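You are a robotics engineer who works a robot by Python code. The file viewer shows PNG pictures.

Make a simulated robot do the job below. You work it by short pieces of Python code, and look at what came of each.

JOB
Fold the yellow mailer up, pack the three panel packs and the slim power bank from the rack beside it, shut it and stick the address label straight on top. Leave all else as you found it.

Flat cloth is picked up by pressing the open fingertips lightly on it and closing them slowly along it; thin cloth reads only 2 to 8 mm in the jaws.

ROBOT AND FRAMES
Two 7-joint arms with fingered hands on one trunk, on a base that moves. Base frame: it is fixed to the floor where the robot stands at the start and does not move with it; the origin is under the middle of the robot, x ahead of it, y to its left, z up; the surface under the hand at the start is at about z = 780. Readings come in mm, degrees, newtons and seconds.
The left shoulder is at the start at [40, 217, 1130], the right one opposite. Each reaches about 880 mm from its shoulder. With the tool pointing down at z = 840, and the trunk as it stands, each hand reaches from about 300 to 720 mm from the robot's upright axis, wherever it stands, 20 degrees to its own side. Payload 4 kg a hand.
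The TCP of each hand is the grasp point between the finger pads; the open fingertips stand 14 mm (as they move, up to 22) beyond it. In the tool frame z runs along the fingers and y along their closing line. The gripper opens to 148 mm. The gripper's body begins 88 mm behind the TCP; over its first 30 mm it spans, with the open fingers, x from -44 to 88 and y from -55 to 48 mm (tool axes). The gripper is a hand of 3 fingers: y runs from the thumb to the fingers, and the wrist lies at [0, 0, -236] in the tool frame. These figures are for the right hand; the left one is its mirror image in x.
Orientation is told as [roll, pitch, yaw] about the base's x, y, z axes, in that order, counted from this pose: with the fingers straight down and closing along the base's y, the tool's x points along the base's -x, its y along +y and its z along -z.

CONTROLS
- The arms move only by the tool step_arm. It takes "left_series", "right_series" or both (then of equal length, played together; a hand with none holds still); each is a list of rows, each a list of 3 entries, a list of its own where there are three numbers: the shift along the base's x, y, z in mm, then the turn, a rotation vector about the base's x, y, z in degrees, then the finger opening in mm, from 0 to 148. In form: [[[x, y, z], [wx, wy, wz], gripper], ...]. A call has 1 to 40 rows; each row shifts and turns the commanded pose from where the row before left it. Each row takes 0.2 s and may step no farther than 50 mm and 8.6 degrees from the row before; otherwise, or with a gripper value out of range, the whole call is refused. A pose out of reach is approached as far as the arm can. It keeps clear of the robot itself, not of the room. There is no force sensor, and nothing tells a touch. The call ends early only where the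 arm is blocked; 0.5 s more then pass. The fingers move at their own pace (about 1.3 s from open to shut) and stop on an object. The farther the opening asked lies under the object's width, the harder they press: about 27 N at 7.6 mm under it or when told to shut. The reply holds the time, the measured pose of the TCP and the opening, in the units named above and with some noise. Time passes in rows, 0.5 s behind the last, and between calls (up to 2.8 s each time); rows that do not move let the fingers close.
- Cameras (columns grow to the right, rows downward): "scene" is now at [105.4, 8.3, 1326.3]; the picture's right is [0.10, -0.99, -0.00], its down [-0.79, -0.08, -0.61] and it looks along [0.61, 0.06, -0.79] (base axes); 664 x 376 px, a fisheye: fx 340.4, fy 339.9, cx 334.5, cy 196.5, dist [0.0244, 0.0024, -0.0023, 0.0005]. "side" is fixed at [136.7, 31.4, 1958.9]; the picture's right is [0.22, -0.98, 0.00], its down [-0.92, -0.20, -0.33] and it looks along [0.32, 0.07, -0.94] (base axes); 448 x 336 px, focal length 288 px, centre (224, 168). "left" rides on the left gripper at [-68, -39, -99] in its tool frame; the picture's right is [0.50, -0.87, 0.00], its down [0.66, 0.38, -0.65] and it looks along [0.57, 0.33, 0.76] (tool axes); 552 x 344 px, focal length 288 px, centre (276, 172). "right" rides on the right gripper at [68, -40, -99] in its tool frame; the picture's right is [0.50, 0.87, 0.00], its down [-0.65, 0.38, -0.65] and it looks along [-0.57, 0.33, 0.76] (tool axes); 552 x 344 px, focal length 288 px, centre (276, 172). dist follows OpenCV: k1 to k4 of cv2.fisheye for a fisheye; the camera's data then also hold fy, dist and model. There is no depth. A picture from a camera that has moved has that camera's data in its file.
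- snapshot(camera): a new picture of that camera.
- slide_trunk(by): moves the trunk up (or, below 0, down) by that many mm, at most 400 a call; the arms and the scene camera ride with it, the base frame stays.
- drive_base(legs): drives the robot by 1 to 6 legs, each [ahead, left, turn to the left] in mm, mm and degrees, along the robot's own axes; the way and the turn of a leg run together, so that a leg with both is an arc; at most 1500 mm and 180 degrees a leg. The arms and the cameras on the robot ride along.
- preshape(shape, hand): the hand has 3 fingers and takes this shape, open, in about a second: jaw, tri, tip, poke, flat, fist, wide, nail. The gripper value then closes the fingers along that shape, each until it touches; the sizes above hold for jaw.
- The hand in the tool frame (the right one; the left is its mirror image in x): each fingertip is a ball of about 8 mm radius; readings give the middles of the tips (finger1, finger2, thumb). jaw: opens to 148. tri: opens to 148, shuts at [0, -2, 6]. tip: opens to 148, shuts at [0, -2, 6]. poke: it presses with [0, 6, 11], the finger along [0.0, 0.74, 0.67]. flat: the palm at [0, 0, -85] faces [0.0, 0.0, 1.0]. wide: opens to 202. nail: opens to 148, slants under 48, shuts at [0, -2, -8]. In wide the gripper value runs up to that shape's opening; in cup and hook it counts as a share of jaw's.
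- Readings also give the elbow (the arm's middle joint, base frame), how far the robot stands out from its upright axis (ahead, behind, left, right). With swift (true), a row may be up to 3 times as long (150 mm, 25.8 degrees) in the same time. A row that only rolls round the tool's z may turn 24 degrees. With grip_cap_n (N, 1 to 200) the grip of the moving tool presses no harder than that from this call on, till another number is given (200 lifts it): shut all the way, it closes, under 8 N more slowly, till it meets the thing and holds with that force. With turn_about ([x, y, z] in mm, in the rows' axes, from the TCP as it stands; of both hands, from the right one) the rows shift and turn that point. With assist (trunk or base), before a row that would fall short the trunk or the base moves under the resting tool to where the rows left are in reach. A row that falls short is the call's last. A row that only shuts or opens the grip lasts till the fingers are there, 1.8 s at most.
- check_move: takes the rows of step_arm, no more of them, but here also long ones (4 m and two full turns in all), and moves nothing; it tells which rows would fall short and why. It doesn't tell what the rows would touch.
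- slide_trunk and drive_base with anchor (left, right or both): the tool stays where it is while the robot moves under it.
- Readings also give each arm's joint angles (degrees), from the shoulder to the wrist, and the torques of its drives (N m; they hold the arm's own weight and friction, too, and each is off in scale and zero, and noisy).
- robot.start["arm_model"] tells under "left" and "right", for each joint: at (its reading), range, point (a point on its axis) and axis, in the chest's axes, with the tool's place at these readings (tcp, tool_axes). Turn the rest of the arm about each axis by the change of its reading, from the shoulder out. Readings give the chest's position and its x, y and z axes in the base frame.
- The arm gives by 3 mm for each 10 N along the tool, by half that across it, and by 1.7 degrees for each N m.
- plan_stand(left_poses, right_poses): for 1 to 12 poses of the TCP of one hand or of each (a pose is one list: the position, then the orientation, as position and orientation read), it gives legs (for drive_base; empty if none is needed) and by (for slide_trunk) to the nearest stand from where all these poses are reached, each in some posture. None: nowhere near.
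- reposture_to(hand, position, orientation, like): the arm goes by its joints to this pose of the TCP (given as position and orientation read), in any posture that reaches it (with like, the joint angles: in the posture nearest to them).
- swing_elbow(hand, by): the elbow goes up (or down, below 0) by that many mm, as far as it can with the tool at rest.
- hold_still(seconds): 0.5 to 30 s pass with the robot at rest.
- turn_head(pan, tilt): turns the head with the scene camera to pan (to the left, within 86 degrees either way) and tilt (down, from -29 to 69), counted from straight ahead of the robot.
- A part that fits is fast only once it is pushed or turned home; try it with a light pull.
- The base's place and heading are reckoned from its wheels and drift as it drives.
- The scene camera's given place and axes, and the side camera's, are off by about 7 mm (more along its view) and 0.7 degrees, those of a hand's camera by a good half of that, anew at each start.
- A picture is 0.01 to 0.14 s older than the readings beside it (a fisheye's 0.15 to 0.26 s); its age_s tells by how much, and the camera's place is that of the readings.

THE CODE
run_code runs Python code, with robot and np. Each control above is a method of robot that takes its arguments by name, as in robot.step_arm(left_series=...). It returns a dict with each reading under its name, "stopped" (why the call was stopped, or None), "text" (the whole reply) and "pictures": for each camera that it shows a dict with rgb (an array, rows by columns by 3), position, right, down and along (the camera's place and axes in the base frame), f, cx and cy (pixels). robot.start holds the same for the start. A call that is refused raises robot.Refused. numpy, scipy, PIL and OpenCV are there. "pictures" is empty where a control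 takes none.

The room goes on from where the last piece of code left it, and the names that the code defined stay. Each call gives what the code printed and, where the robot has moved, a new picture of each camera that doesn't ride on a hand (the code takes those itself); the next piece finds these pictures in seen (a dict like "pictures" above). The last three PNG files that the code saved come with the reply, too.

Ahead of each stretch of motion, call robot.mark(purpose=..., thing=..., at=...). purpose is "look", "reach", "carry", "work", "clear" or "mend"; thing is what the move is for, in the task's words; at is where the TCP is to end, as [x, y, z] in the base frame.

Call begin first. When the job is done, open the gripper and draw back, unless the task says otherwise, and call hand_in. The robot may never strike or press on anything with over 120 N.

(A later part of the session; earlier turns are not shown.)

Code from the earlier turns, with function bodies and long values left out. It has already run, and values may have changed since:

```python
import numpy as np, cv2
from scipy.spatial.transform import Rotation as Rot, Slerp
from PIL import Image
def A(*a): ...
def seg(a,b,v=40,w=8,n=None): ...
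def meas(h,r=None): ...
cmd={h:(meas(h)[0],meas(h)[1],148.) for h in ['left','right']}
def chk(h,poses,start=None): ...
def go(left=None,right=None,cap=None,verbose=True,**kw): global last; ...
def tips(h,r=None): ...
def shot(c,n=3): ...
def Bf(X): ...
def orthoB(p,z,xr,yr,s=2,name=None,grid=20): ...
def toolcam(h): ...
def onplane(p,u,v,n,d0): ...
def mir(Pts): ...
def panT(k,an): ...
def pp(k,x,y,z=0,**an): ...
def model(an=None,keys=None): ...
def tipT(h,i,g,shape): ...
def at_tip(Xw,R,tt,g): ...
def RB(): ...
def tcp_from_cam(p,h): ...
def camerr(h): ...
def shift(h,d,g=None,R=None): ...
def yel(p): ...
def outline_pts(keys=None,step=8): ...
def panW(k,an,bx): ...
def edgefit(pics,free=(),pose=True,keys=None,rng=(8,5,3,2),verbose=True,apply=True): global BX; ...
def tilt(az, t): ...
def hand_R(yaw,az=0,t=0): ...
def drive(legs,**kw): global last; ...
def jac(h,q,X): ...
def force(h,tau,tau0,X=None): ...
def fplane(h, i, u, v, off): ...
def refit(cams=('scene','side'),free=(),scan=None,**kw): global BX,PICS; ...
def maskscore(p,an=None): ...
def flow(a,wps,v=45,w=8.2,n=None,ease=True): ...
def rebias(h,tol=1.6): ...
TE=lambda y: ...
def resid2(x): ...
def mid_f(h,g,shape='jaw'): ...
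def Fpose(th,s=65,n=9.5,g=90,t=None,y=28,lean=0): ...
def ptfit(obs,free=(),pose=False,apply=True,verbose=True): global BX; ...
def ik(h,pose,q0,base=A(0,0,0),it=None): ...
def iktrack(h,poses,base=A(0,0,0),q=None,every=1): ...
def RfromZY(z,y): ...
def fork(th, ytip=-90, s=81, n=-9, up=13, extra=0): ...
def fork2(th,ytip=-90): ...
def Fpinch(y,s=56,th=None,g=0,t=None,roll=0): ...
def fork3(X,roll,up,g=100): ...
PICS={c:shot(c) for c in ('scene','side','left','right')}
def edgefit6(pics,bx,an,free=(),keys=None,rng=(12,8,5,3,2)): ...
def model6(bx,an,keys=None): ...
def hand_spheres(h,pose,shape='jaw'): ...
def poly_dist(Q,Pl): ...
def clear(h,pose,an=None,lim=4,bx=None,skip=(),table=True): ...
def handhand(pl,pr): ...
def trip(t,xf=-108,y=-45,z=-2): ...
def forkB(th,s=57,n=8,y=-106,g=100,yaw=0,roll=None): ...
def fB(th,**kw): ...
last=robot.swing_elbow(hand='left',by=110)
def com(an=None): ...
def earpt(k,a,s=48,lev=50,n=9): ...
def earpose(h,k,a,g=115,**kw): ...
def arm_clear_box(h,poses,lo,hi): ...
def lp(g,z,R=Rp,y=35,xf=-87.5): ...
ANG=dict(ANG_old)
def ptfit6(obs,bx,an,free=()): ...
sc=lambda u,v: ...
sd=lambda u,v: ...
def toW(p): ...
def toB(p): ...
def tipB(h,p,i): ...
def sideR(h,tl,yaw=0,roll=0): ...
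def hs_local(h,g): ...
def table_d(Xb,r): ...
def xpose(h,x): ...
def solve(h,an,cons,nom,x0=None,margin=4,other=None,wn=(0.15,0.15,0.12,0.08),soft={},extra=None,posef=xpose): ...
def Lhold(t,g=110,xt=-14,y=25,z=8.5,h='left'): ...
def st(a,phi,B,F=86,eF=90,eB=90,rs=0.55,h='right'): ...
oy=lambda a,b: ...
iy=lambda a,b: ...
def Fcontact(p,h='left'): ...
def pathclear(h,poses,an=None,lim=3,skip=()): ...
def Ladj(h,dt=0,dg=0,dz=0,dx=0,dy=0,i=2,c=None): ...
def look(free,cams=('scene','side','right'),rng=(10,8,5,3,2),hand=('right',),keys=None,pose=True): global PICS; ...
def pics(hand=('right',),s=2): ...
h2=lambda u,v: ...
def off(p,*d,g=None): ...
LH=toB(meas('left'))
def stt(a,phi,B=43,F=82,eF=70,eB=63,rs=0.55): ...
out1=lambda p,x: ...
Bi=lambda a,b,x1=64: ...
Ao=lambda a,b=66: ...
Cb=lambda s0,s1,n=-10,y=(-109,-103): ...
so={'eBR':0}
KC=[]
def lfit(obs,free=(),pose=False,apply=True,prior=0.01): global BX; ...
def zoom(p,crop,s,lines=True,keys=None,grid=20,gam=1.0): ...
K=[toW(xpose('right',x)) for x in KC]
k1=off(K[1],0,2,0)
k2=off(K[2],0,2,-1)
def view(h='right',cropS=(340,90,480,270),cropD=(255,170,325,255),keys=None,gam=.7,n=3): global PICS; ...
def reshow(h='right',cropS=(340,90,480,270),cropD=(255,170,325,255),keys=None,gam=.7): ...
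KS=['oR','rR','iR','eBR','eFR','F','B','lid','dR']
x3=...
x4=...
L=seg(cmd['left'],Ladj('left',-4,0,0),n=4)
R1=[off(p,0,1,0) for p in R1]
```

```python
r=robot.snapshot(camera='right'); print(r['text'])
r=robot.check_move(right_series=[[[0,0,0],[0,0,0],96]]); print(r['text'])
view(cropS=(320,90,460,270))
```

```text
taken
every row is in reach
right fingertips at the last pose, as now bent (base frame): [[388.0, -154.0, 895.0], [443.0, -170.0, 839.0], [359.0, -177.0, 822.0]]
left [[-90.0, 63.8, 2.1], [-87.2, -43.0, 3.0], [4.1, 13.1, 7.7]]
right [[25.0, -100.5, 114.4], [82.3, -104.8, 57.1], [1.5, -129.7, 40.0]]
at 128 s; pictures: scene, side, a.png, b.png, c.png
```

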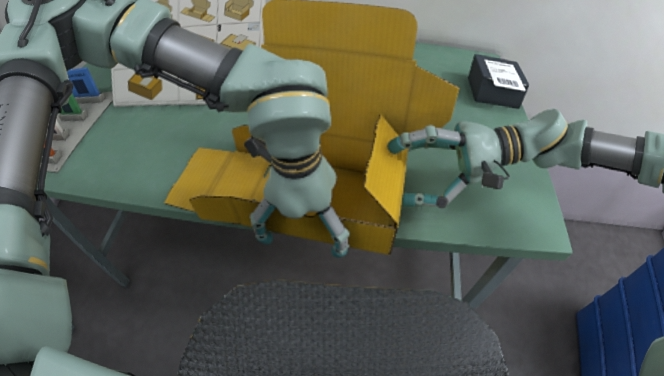

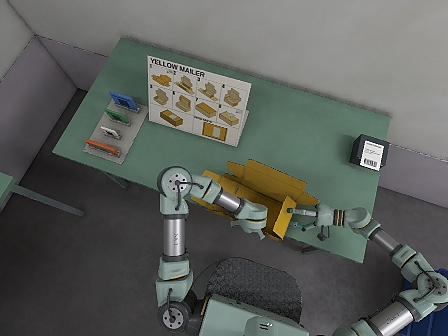

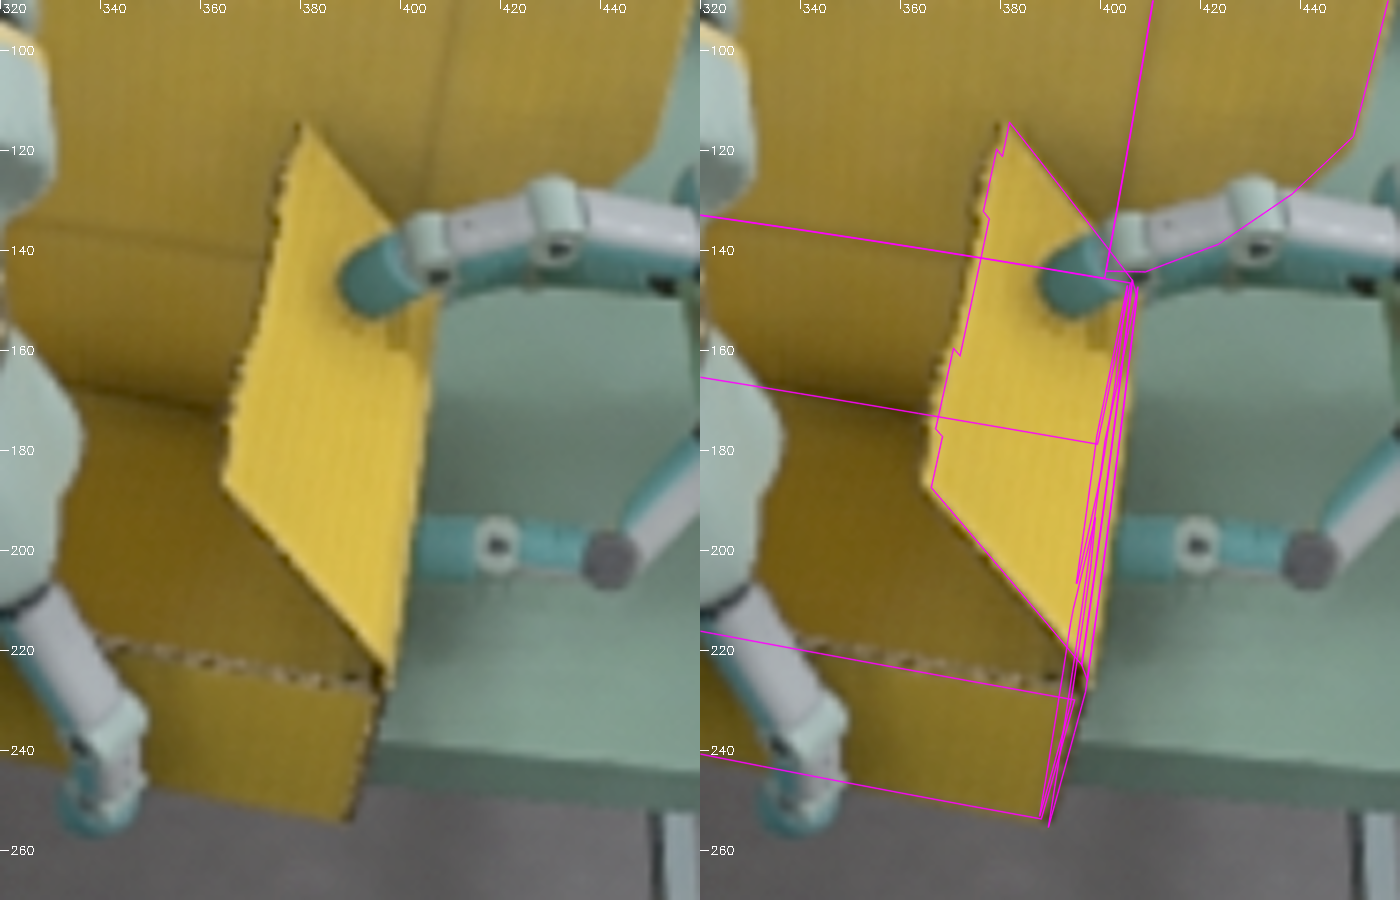

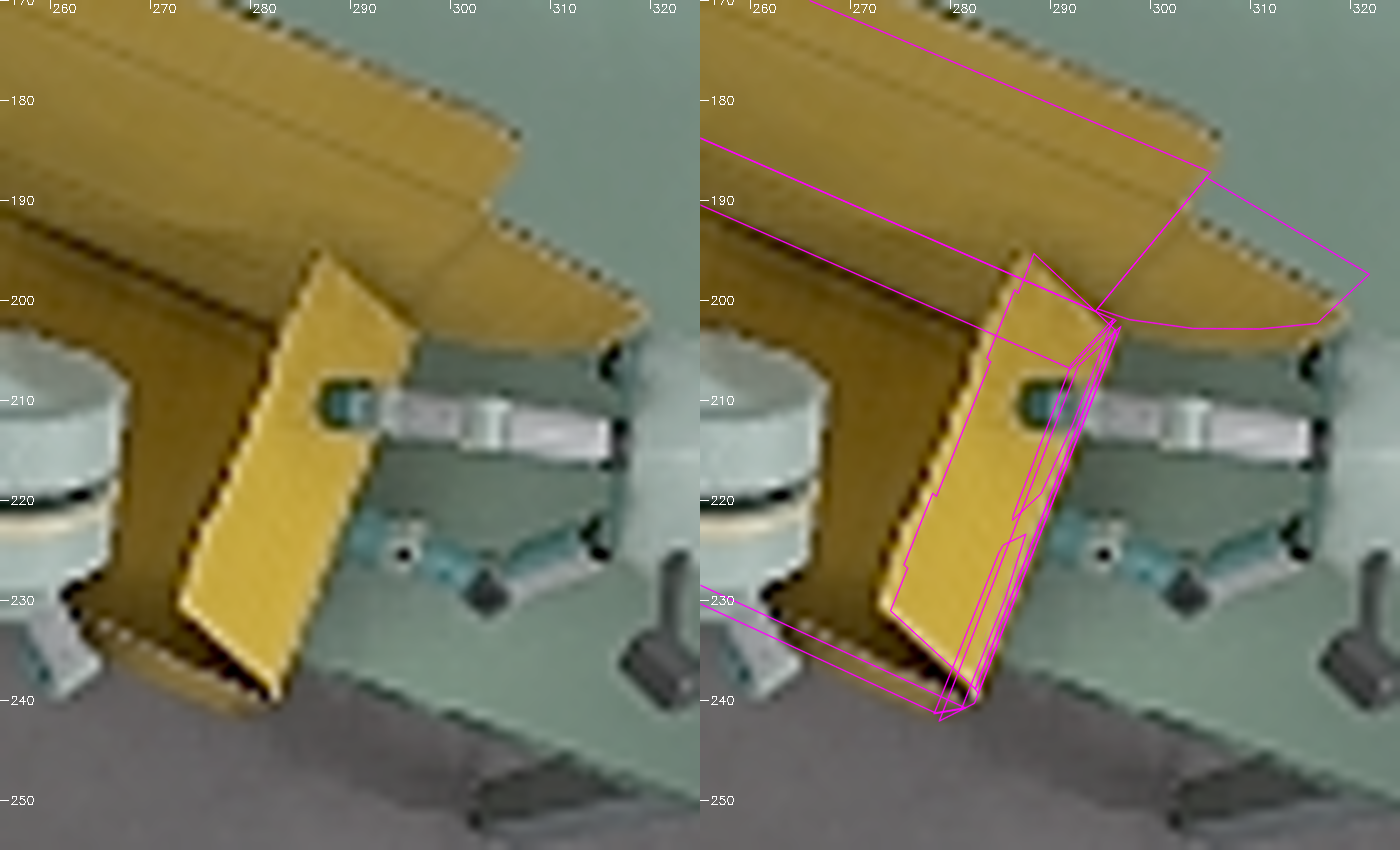

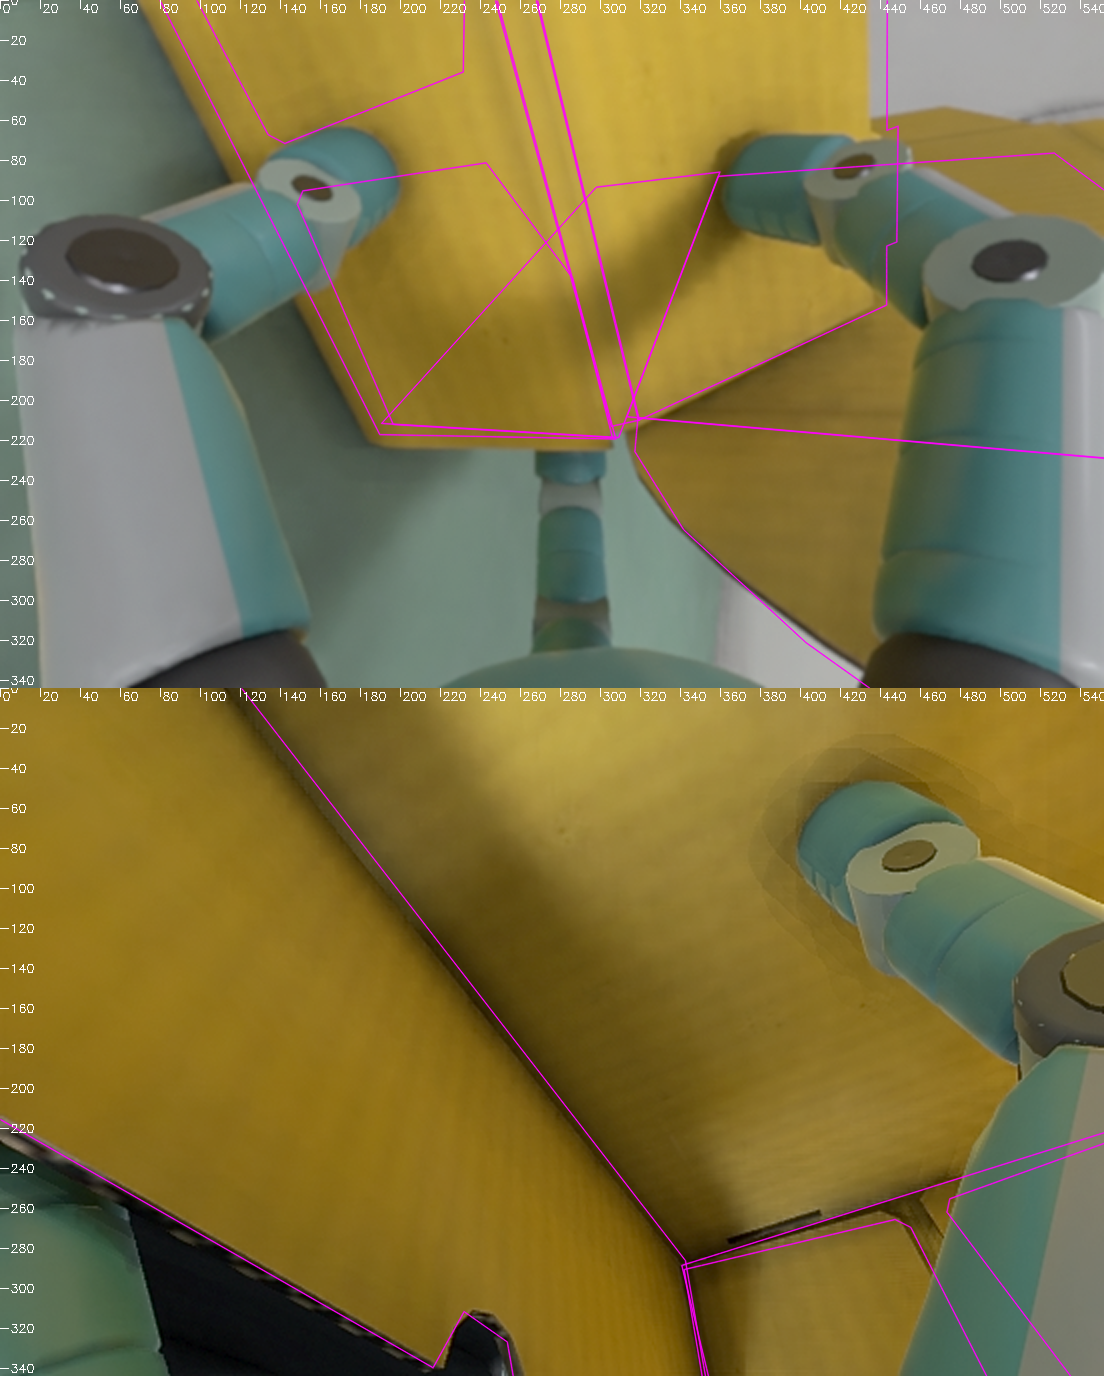

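```python
ANG.update(B=90,lid=-3,F=86,dR=-1)
LH=toB(meas('left'))
KR=[];x=x4.copy()
for phi,nom,a in((62,A(27,11,16,78),40),(85,A(38,9,12,64),42),(105,A(41,7,6,50),44),(125,A(43,6,0,40),44)):
    x=solve('right',stt(89,phi,B=89,F=86,eF=90,eB=90),[Cb(52,64,y=(-108,-103)),Bi(16,58),Ao(a)],nom,other=LH,wn=(.15,.12,.1,.3),x0=x,soft={'eBR':0,'dR':2},margin=3); KR.append(x)
KRw=[toW(xpose('right',x)) for x in KR]
c0=(cmd['right'][0],cmd['right'][1],84.)
R1=flow(c0,KRw[:2],v=8,w=4.5,n=5)
print(len(R1),[round(p[2]) for p in R1],chk('right',R1))
```

```text
{'B': 89, 'oR': 89, 'rR': 34, 'iR': 28} x [43, -114, 70, 29, 11, 17, 78] tips [[27, -89, 107], [87, -107, 54], [10, -131, 39]] cost 0 {'f2t-B': 0, 'tht-oR': 0, 'f1t-iR': 0} tab 32
{'B': 89, 'oR': 89, 'rR': 47, 'iR': 38} x [49, -114, 67, 39, 7, 11, 62] tips [[32, -88, 92], [87, -109, 57], [25, -131, 40]] cost 1 {'f2t-B': 0, 'body-dR': 2, 'tht-oR': 0, 'f1t-iR': 0} tab 33
{'B': 89, 'oR': 89, 'rR': 58, 'iR': 47} x [57, -117, 66, 39, 6, -2, 45] tips [[38, -97, 83], [87, -109, 63], [43, -131, 41]] cost 2 {'f2t-B': 0, 'body-dR': 2, 'tht-oR': 0, 'f1t-iR': 0} tab 35
{'B': 89, 'oR': 89, 'rR': 69, 'iR': 56} x [60, -118, 64, 41, 4, -6, 39] tips [[42, -100, 77], [87, -110, 62], [49, -131, 41]] cost 4 {'f2t-B': 0, 'body-dR': 1, 'tht-oR': -1, 'f1t-iR': 0} tab 34
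6 [82, 80, 78, 73, 67, 62] every row is in reach
right fingertips at the last pose, as now bent (base frame): [[396.0, -141.0, 878.0], [456.0, -177.0, 839.0], [374.0, -189.0, 816.0]]
at 128 s; pictures: scene, side
```

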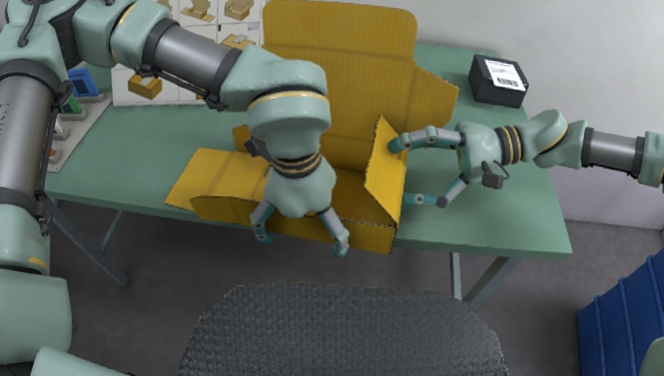

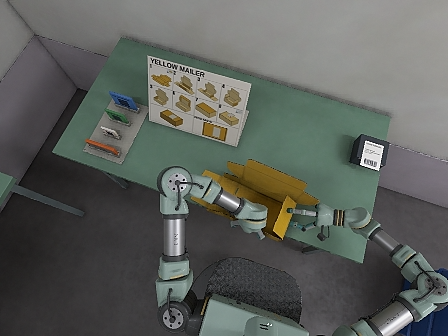

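```python
R1=[(p[0],p[1],g) for p,g in zip(R1,(90.,86.,82.,78.,73.5,69.))]
robot.mark(purpose='work',thing='yellow mailer (right inner wall)',at=list(map(float,R1[-1][0])))
go(None,R1,cap=10)
ANG.update(oR=89,rR=48,iR=40)
view(cropS=(320,90,460,270))
```

```text
right t 129.5 pos [ 408.2 -174.2  849.6] err [ 0.  -2.2  0.7] rpy [44.2, 31.3, -32.9] dang 1.4 gap 69.6 tips [[38.0, 21.4, 6.4], [-37.8, 21.6, 5.6], [0.4, -41.4, 5.4]] q [116.5, 40.0, -136.4, 108.4, -16.5, 31.8, 124.4]
left [[-90.2, 63.7, 2.5], [-87.6, -43.7, 4.2], [4.0, 13.1, 7.9]]
right [[31.1, -88.1, 96.2], [91.8, -111.6, 57.4], [24.0, -134.3, 39.8]]
at 130 s; pictures: scene, side, a.png, b.png, c.png
```

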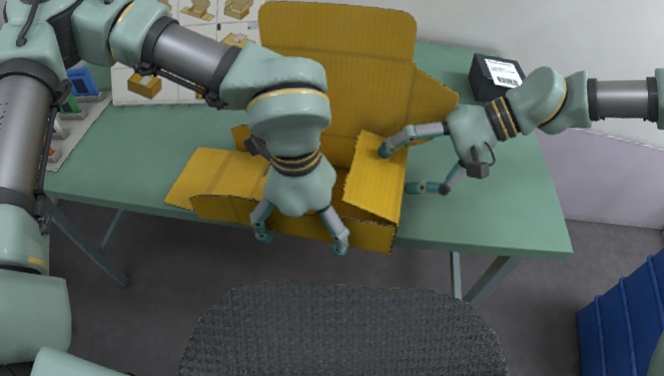

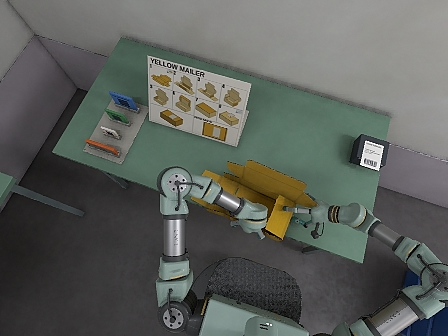

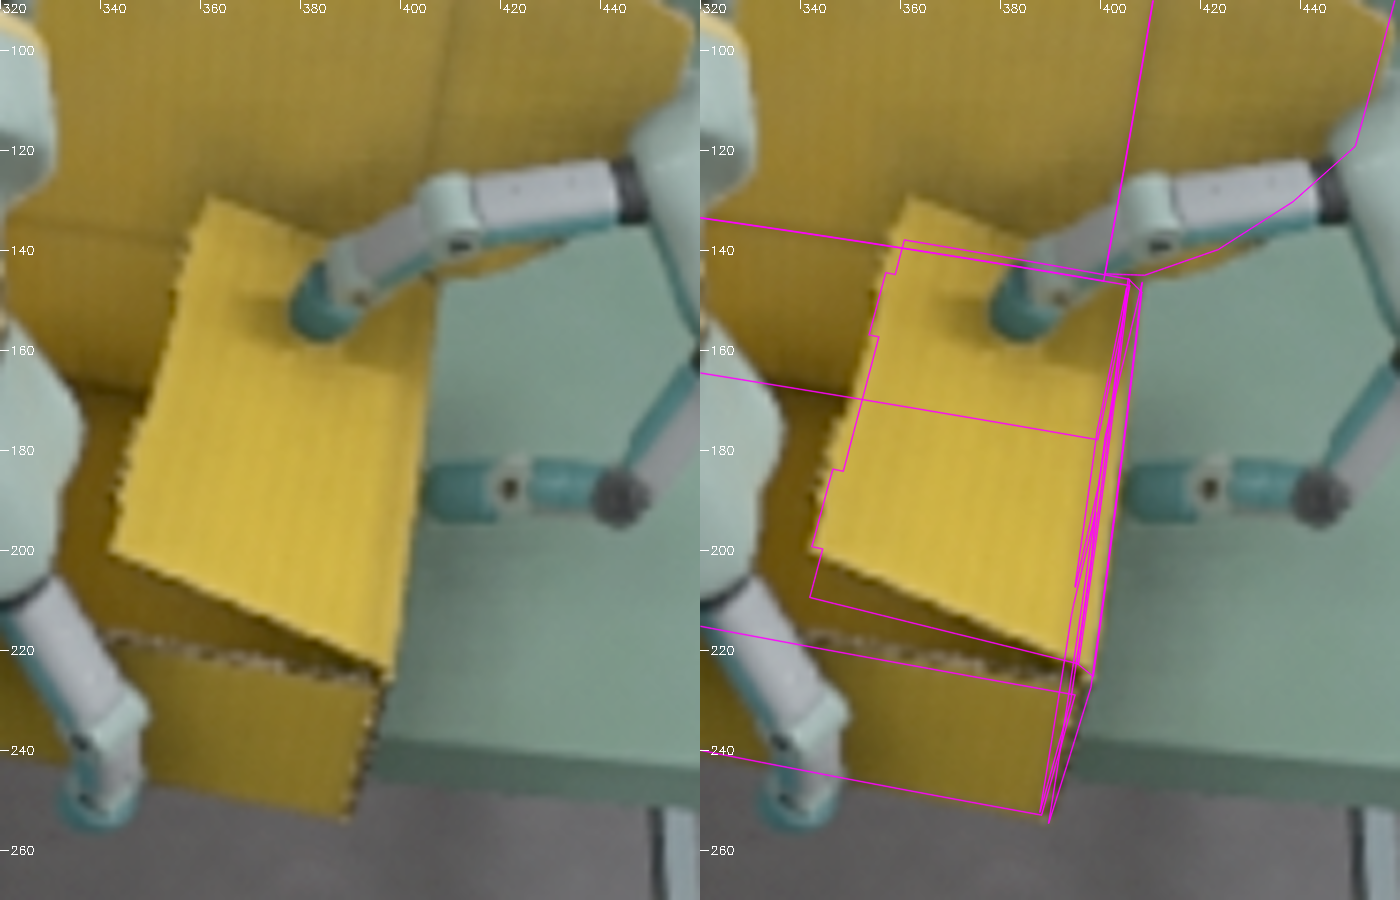

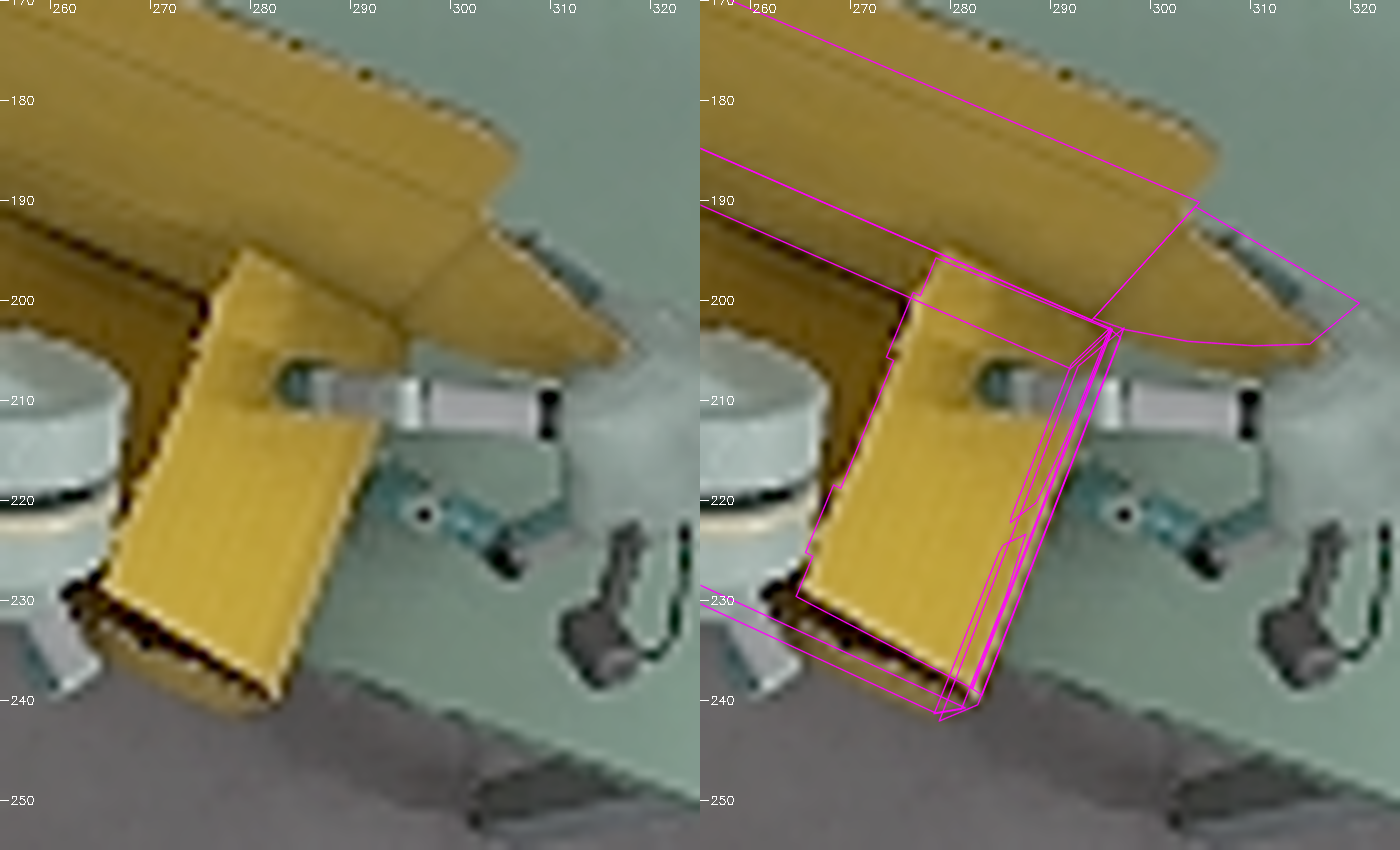

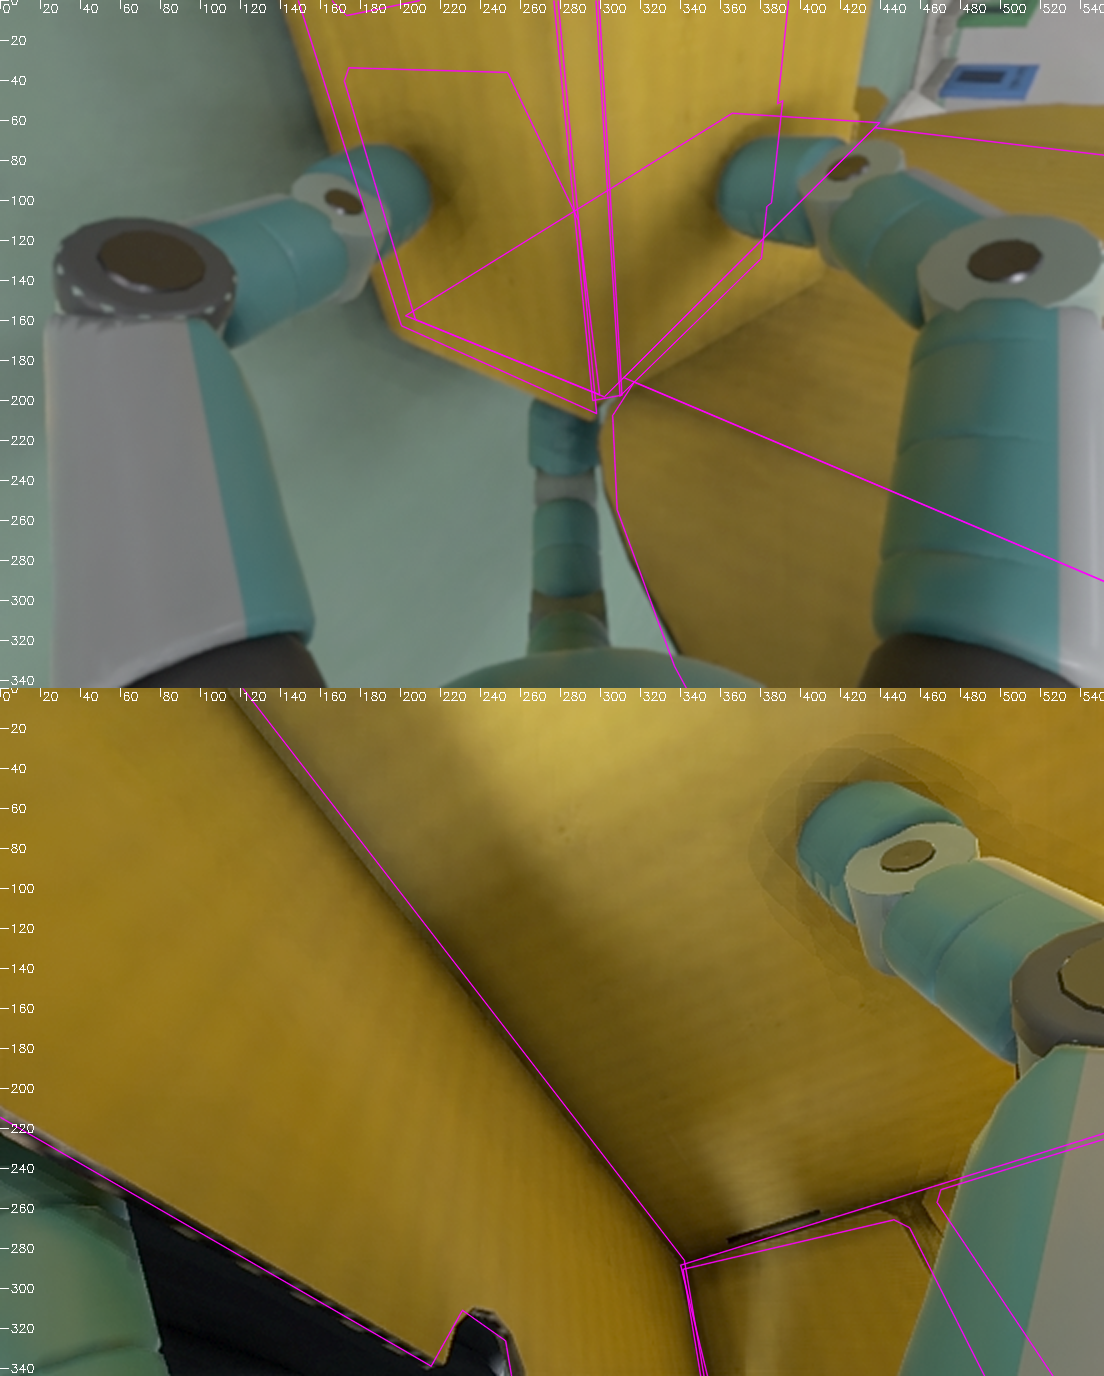

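```python
R_,S,D=PICS['right'],PICS['scene'],PICS['side']
obs=[(S,'iR',(71.5,-276),(362,129.3)),(S,'iR',(-71.5,-276),(341.6,200)),(S,'oR',(-78.5,-196.5),(398,226)),(R_,'iR',((74.5,-203.5),(71.5,-276)),(400,146)),(R_,'oR',(78.5,-196.5),(296,209)),
(D,'dR',(274,-176),(317.5,204.5)),(D,'lid',(303,-109.5),(303.3,191)),(R_,'dR',((157,-122),(172,-143)),(302,243)),(R_,'dR',((172,-143),(195,-162)),(320,292)),(R_,'dR',((172,-143),(195,-162)),(338,326))]
lfit(obs,free=('oR','iR','B','lid','dR'))
m=meas('right'); print(np.round(RB().T@Rot.from_matrix(m[1]@cmd['right'][1].T).as_rotvec(degrees=True),1),clear('right',m,lim=4),last['right_joint torques'])
Image.fromarray(np.vstack([zoom(R_,(200,120,500,344),4,False,gam=.6)])).save('c.png')
```

```text
lfit [384.4 -50.2 782. ] -12.15 {'oR': 89.1, 'iR': 25.1, 'B': 71.9, 'lid': 24.3, 'dR': 23.2} res [ 1.6 -0.2  3.1  1.1  0.8  1.6  0.2  1.3 -1.2 -0.7  1.4  1.3 -0.5  0.4
  0.3 -0.5]
[ 1.2  0.5 -0.3] {'f2t-B': -8, 'f2m-B': -1, 'f2t-lid': 3, 'f2t-eBR': -9, 'f2m-eBR': -1, 'body-dR': 0, 'f2t-dR': 0, 'f2m-dR': 1, 'tht-oR': 3, 'f1t-iR': -2} [14.35, -4.86, 6.22, 0.28, 0.22, 0.1, -0.17]
at 130 s; pictures: c.png
```

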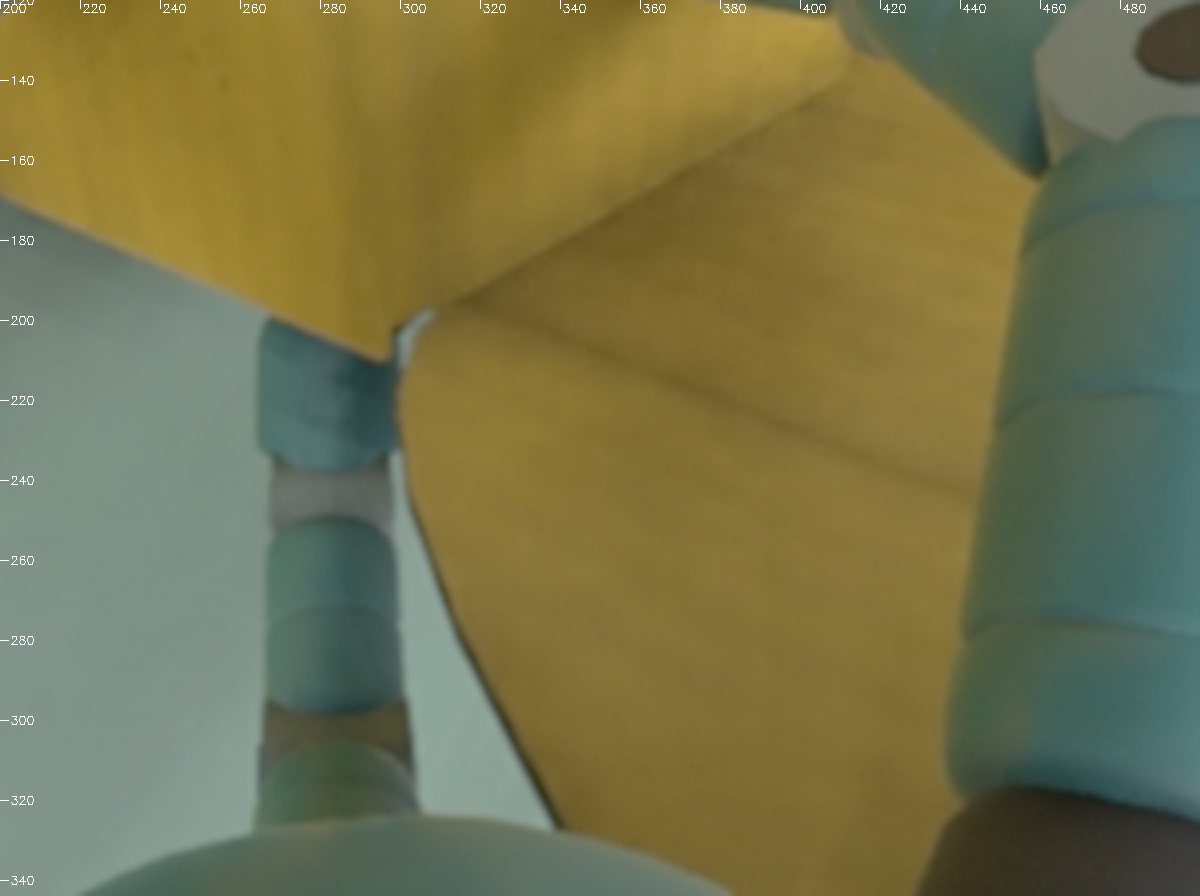

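```python
ANG.update(B=87,lid=0,dR=16,rR=40,iR=33,oR=89)
KR2=[];x=KR[1].copy()
for phi,nom,a in((100,A(37,7,2,48),40),(122,A(38,5,-6,37),41)):
    x=solve('right',stt(89,phi,B=88,F=86,eF=90,eB=90),[Cb(52,66,y=(-108,-103)),Bi(13,58),Ao(a)],nom,other=LH,wn=(1,.12,.1,.3),x0=x,soft={'eBR':0,'dR':-3},margin=3); KR2.append(x)
K=[off(toW(xpose('right',x)),0,1.5,-0.5) for x in KR2]
R1=flow(cmd['right'],K,v=8,w=4.5,n=7)
R1=[(p[0],p[1],float(g)) for p,g in zip(R1,np.linspace(69,K[-1][2],len(R1)+1)[1:])]
print(len(R1),[round(p[2]) for p in R1],chk('right',R1))
for p in R1: print([np.round(tipB('right',toB(p),i)).astype(int).tolist() for i in range(3)])
```

```text
{'B': 88, 'rR': 55, 'iR': 45} x [57, -117, 66, 37, 8, 1, 48] tips [[38, -97, 85], [88, -108, 61], [42, -131, 40]] cost 0 {'f2t-B': 0, 'body-dR': -3, 'tht-oR': 0, 'f1t-iR': 0} tab 33
{'B': 88, 'rR': 67, 'iR': 55} x [61, -118, 64, 38, 8, -5, 40] tips [[42, -101, 79], [88, -108, 62], [50, -131, 40]] cost 1 {'f2t-B': 0, 'body-dR': -3, 'tht-oR': -1, 'f1t-iR': -1} tab 34
7 [65, 61, 57, 53, 48, 44, 40] every row is in reach
right fingertips at the last pose, as now bent (base frame): [[397.0, -150.0, 870.0], [463.0, -175.0, 845.0], [400.0, -196.0, 812.0]]
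[[32, -88, 93], [91, -108, 58], [27, -133, 38]]
[[33, -90, 90], [90, -107, 59], [32, -132, 38]]
[[35, -92, 88], [90, -107, 60], [36, -131, 38]]
[[37, -94, 86], [90, -107, 61], [39, -131, 38]]
[[38, -96, 84], [89, -106, 61], [43, -130, 39]]
[[40, -98, 81], [89, -107, 62], [47, -130, 39]]
[[42, -100, 78], [88, -107, 62], [50, -130, 40]]
at 130 s; pictures: scene, side
```

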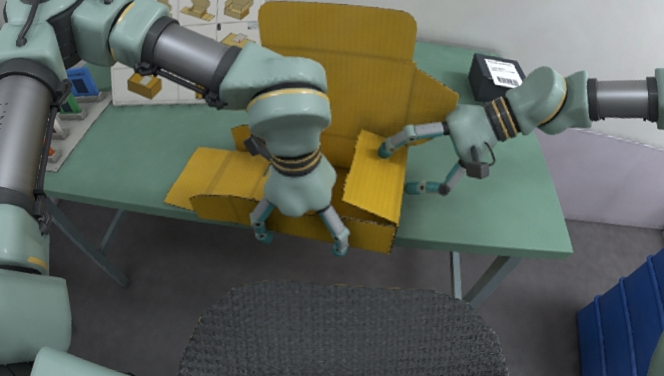

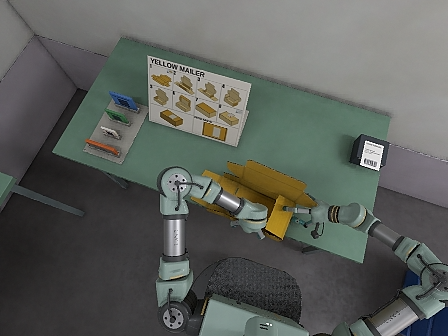

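```python
robot.mark(purpose='work',thing='yellow mailer (right inner wall)',at=list(map(float,R1[-1][0])))
go(None,R1,cap=14)
ANG.update(oR=89,rR=66,iR=52)
view(cropS=(320,90,460,270)); print(last['right_joint torques'])
```

```text
right t 131.4 pos [ 419.3 -177.3  847.7] err [-0.1  0.   1.9] rpy [48.9, 20.5, -20.9] dang 0.9 gap 61.4 tips [[35.0, 21.8, 5.9], [-28.9, 16.8, 4.4], [0.3, -36.3, 5.1]] q [113.6, 40.8, -132.6, 105.1, -22.7, 35.6, 112.4]
left [[-90.4, 63.9, 2.4], [-88.1, -43.5, 4.3], [3.7, 11.6, 6.5]]
right [[35.7, -94.0, 89.7], [93.2, -107.4, 64.7], [46.9, -135.0, 37.0]]
[12.87, -3.22, 4.71, -1.44, -0.28, -0.06, -0.29]
at 137 s; pictures: scene, side, a.png, b.png, c.png
```

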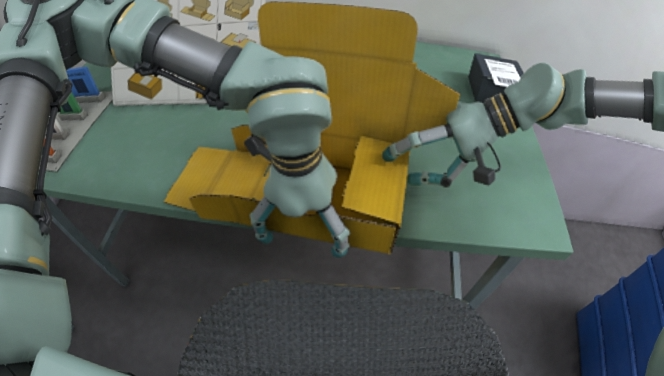

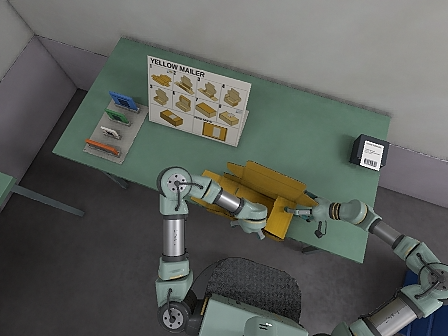

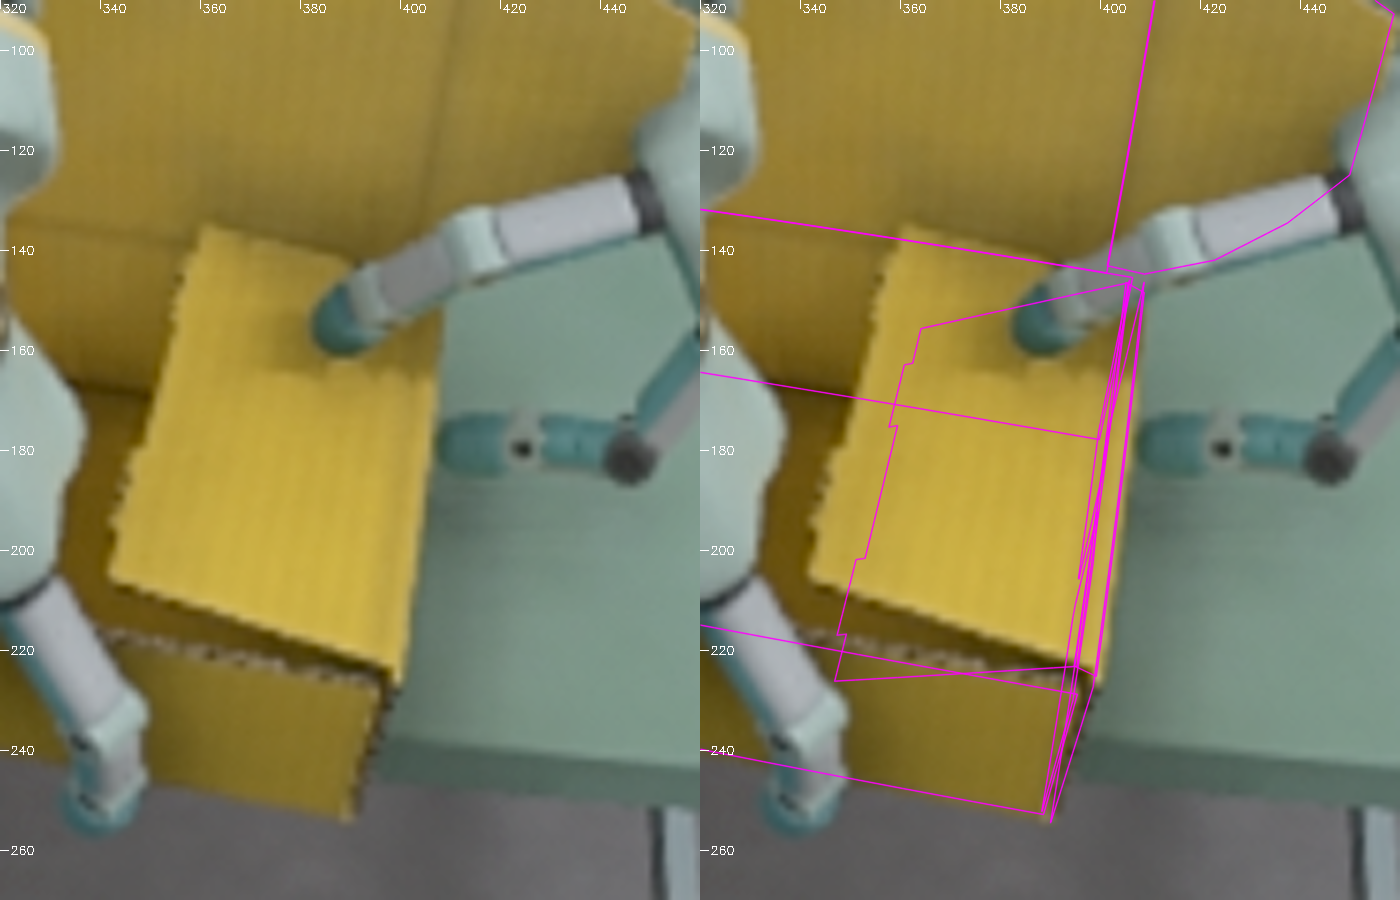

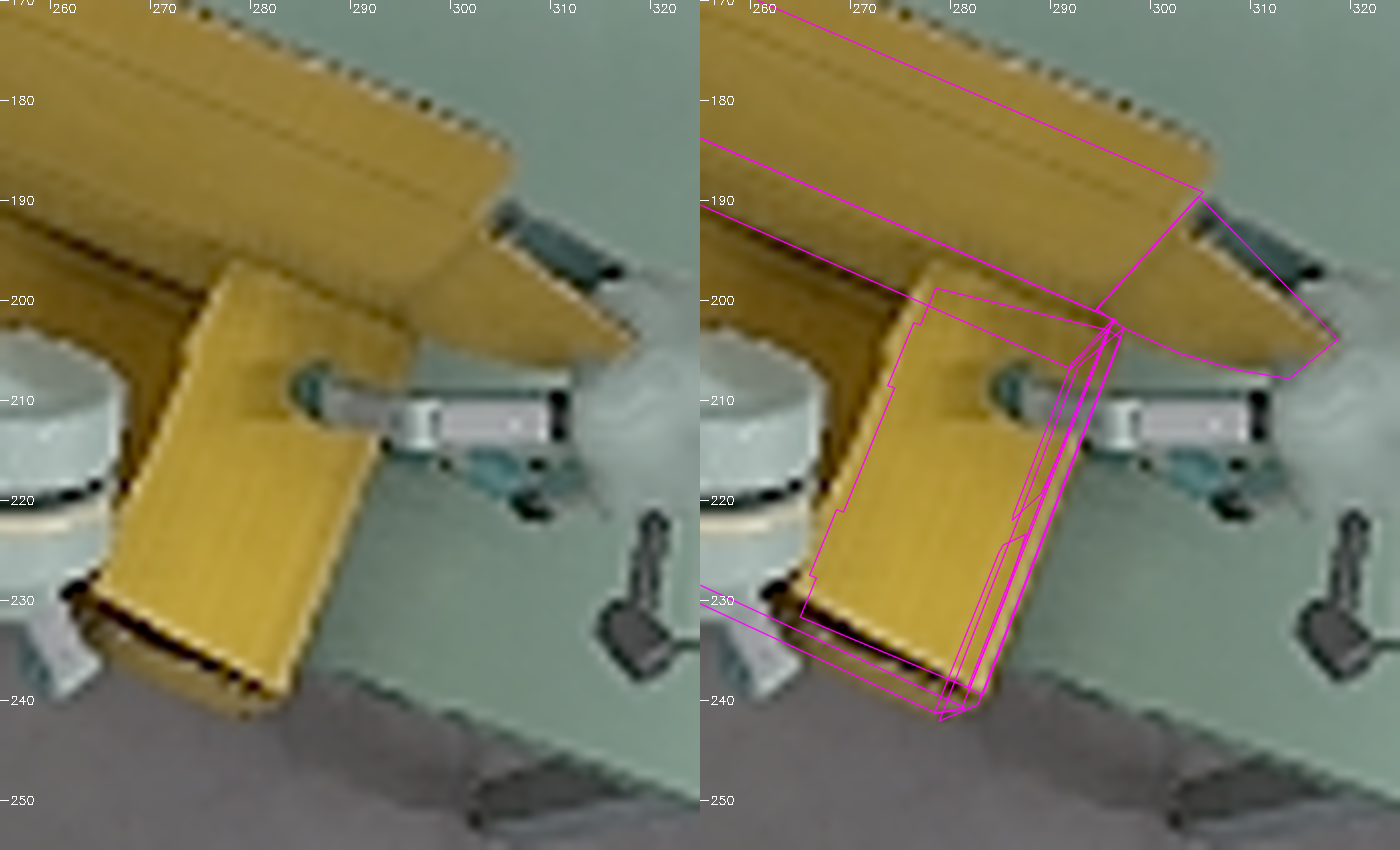

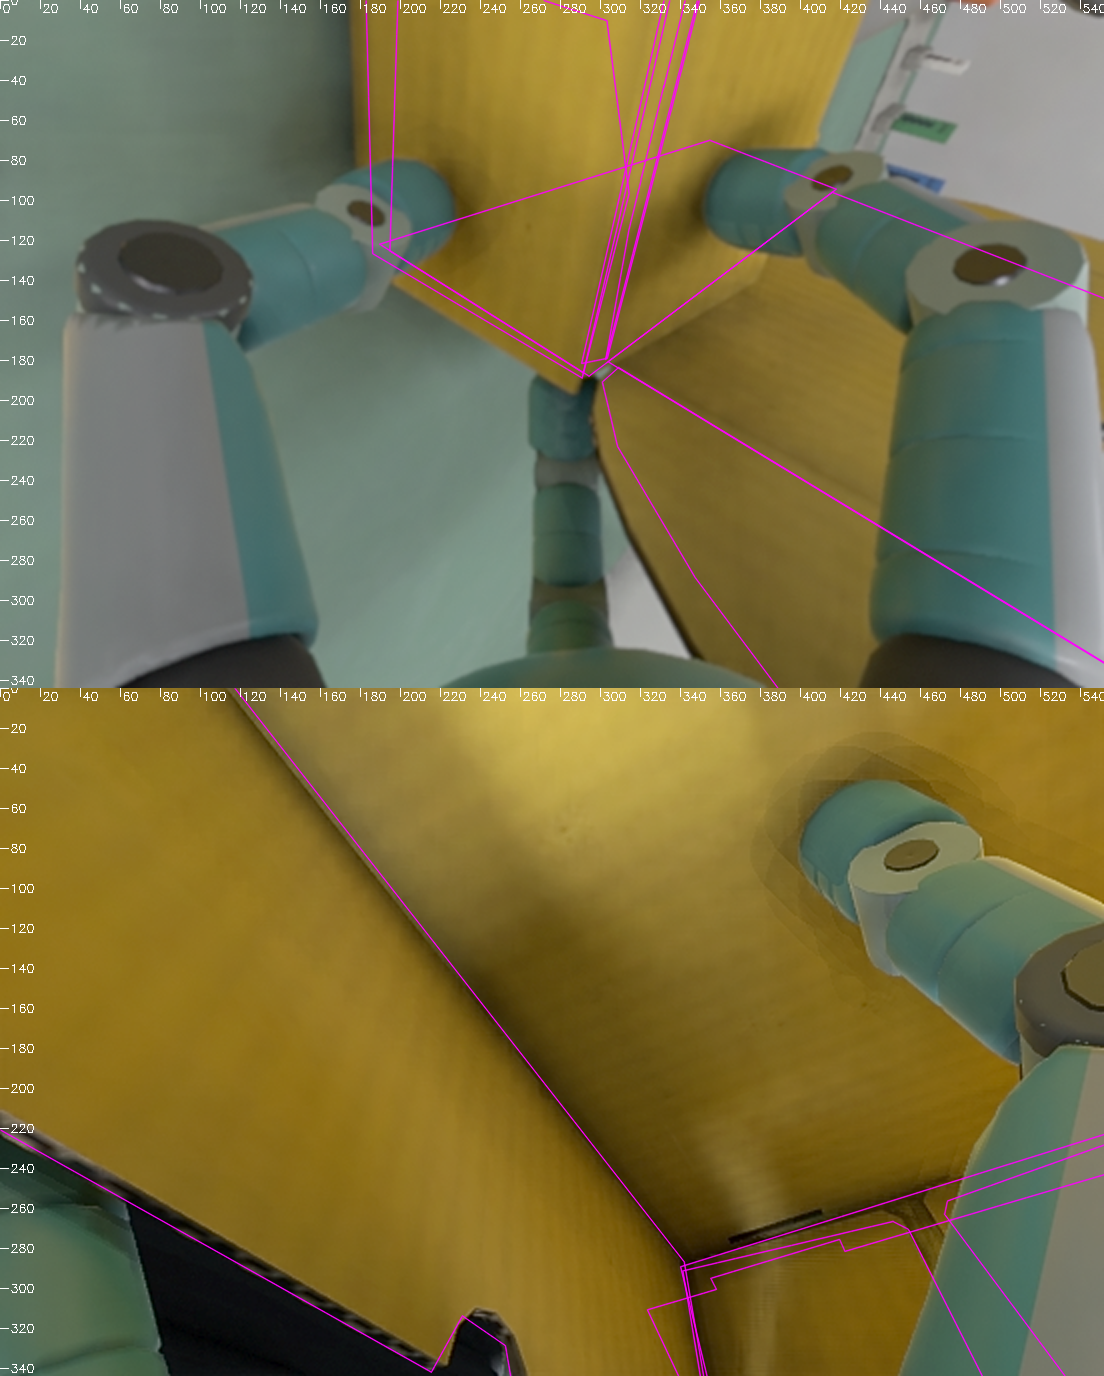

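```python
c=cmd['right']
robot.mark(purpose='work',thing='yellow mailer (right inner wall)',at=list(map(float,c[0])))
go(None,[c]*3,cap=200)
ANG.update(B=91,lid=0,dR=12)
view(cropS=(320,90,460,270)); print(last['right_joint torques'])
```

```text
right t 138.9 pos [ 419.3 -177.5  847.3] err [-0.1 -0.2  1.5] rpy [48.9, 20.4, -20.8] dang 0.8 gap 61.3 tips [[35.0, 21.1, 6.0], [-28.9, 16.8, 4.4], [0.3, -36.3, 5.1]] q [113.7, 40.7, -132.7, 105.1, -22.8, 35.6, 112.4]
left [[-90.4, 63.9, 2.4], [-88.1, -44.5, 3.3], [3.7, 11.6, 6.7]]
right [[35.4, -94.6, 88.7], [93.2, -107.5, 64.4], [47.1, -135.2, 36.6]]
[13.48, -2.13, 4.63, -1.06, -0.14, -0.19, -0.26]
at 145 s; pictures: scene, side, a.png, b.png, c.png
```

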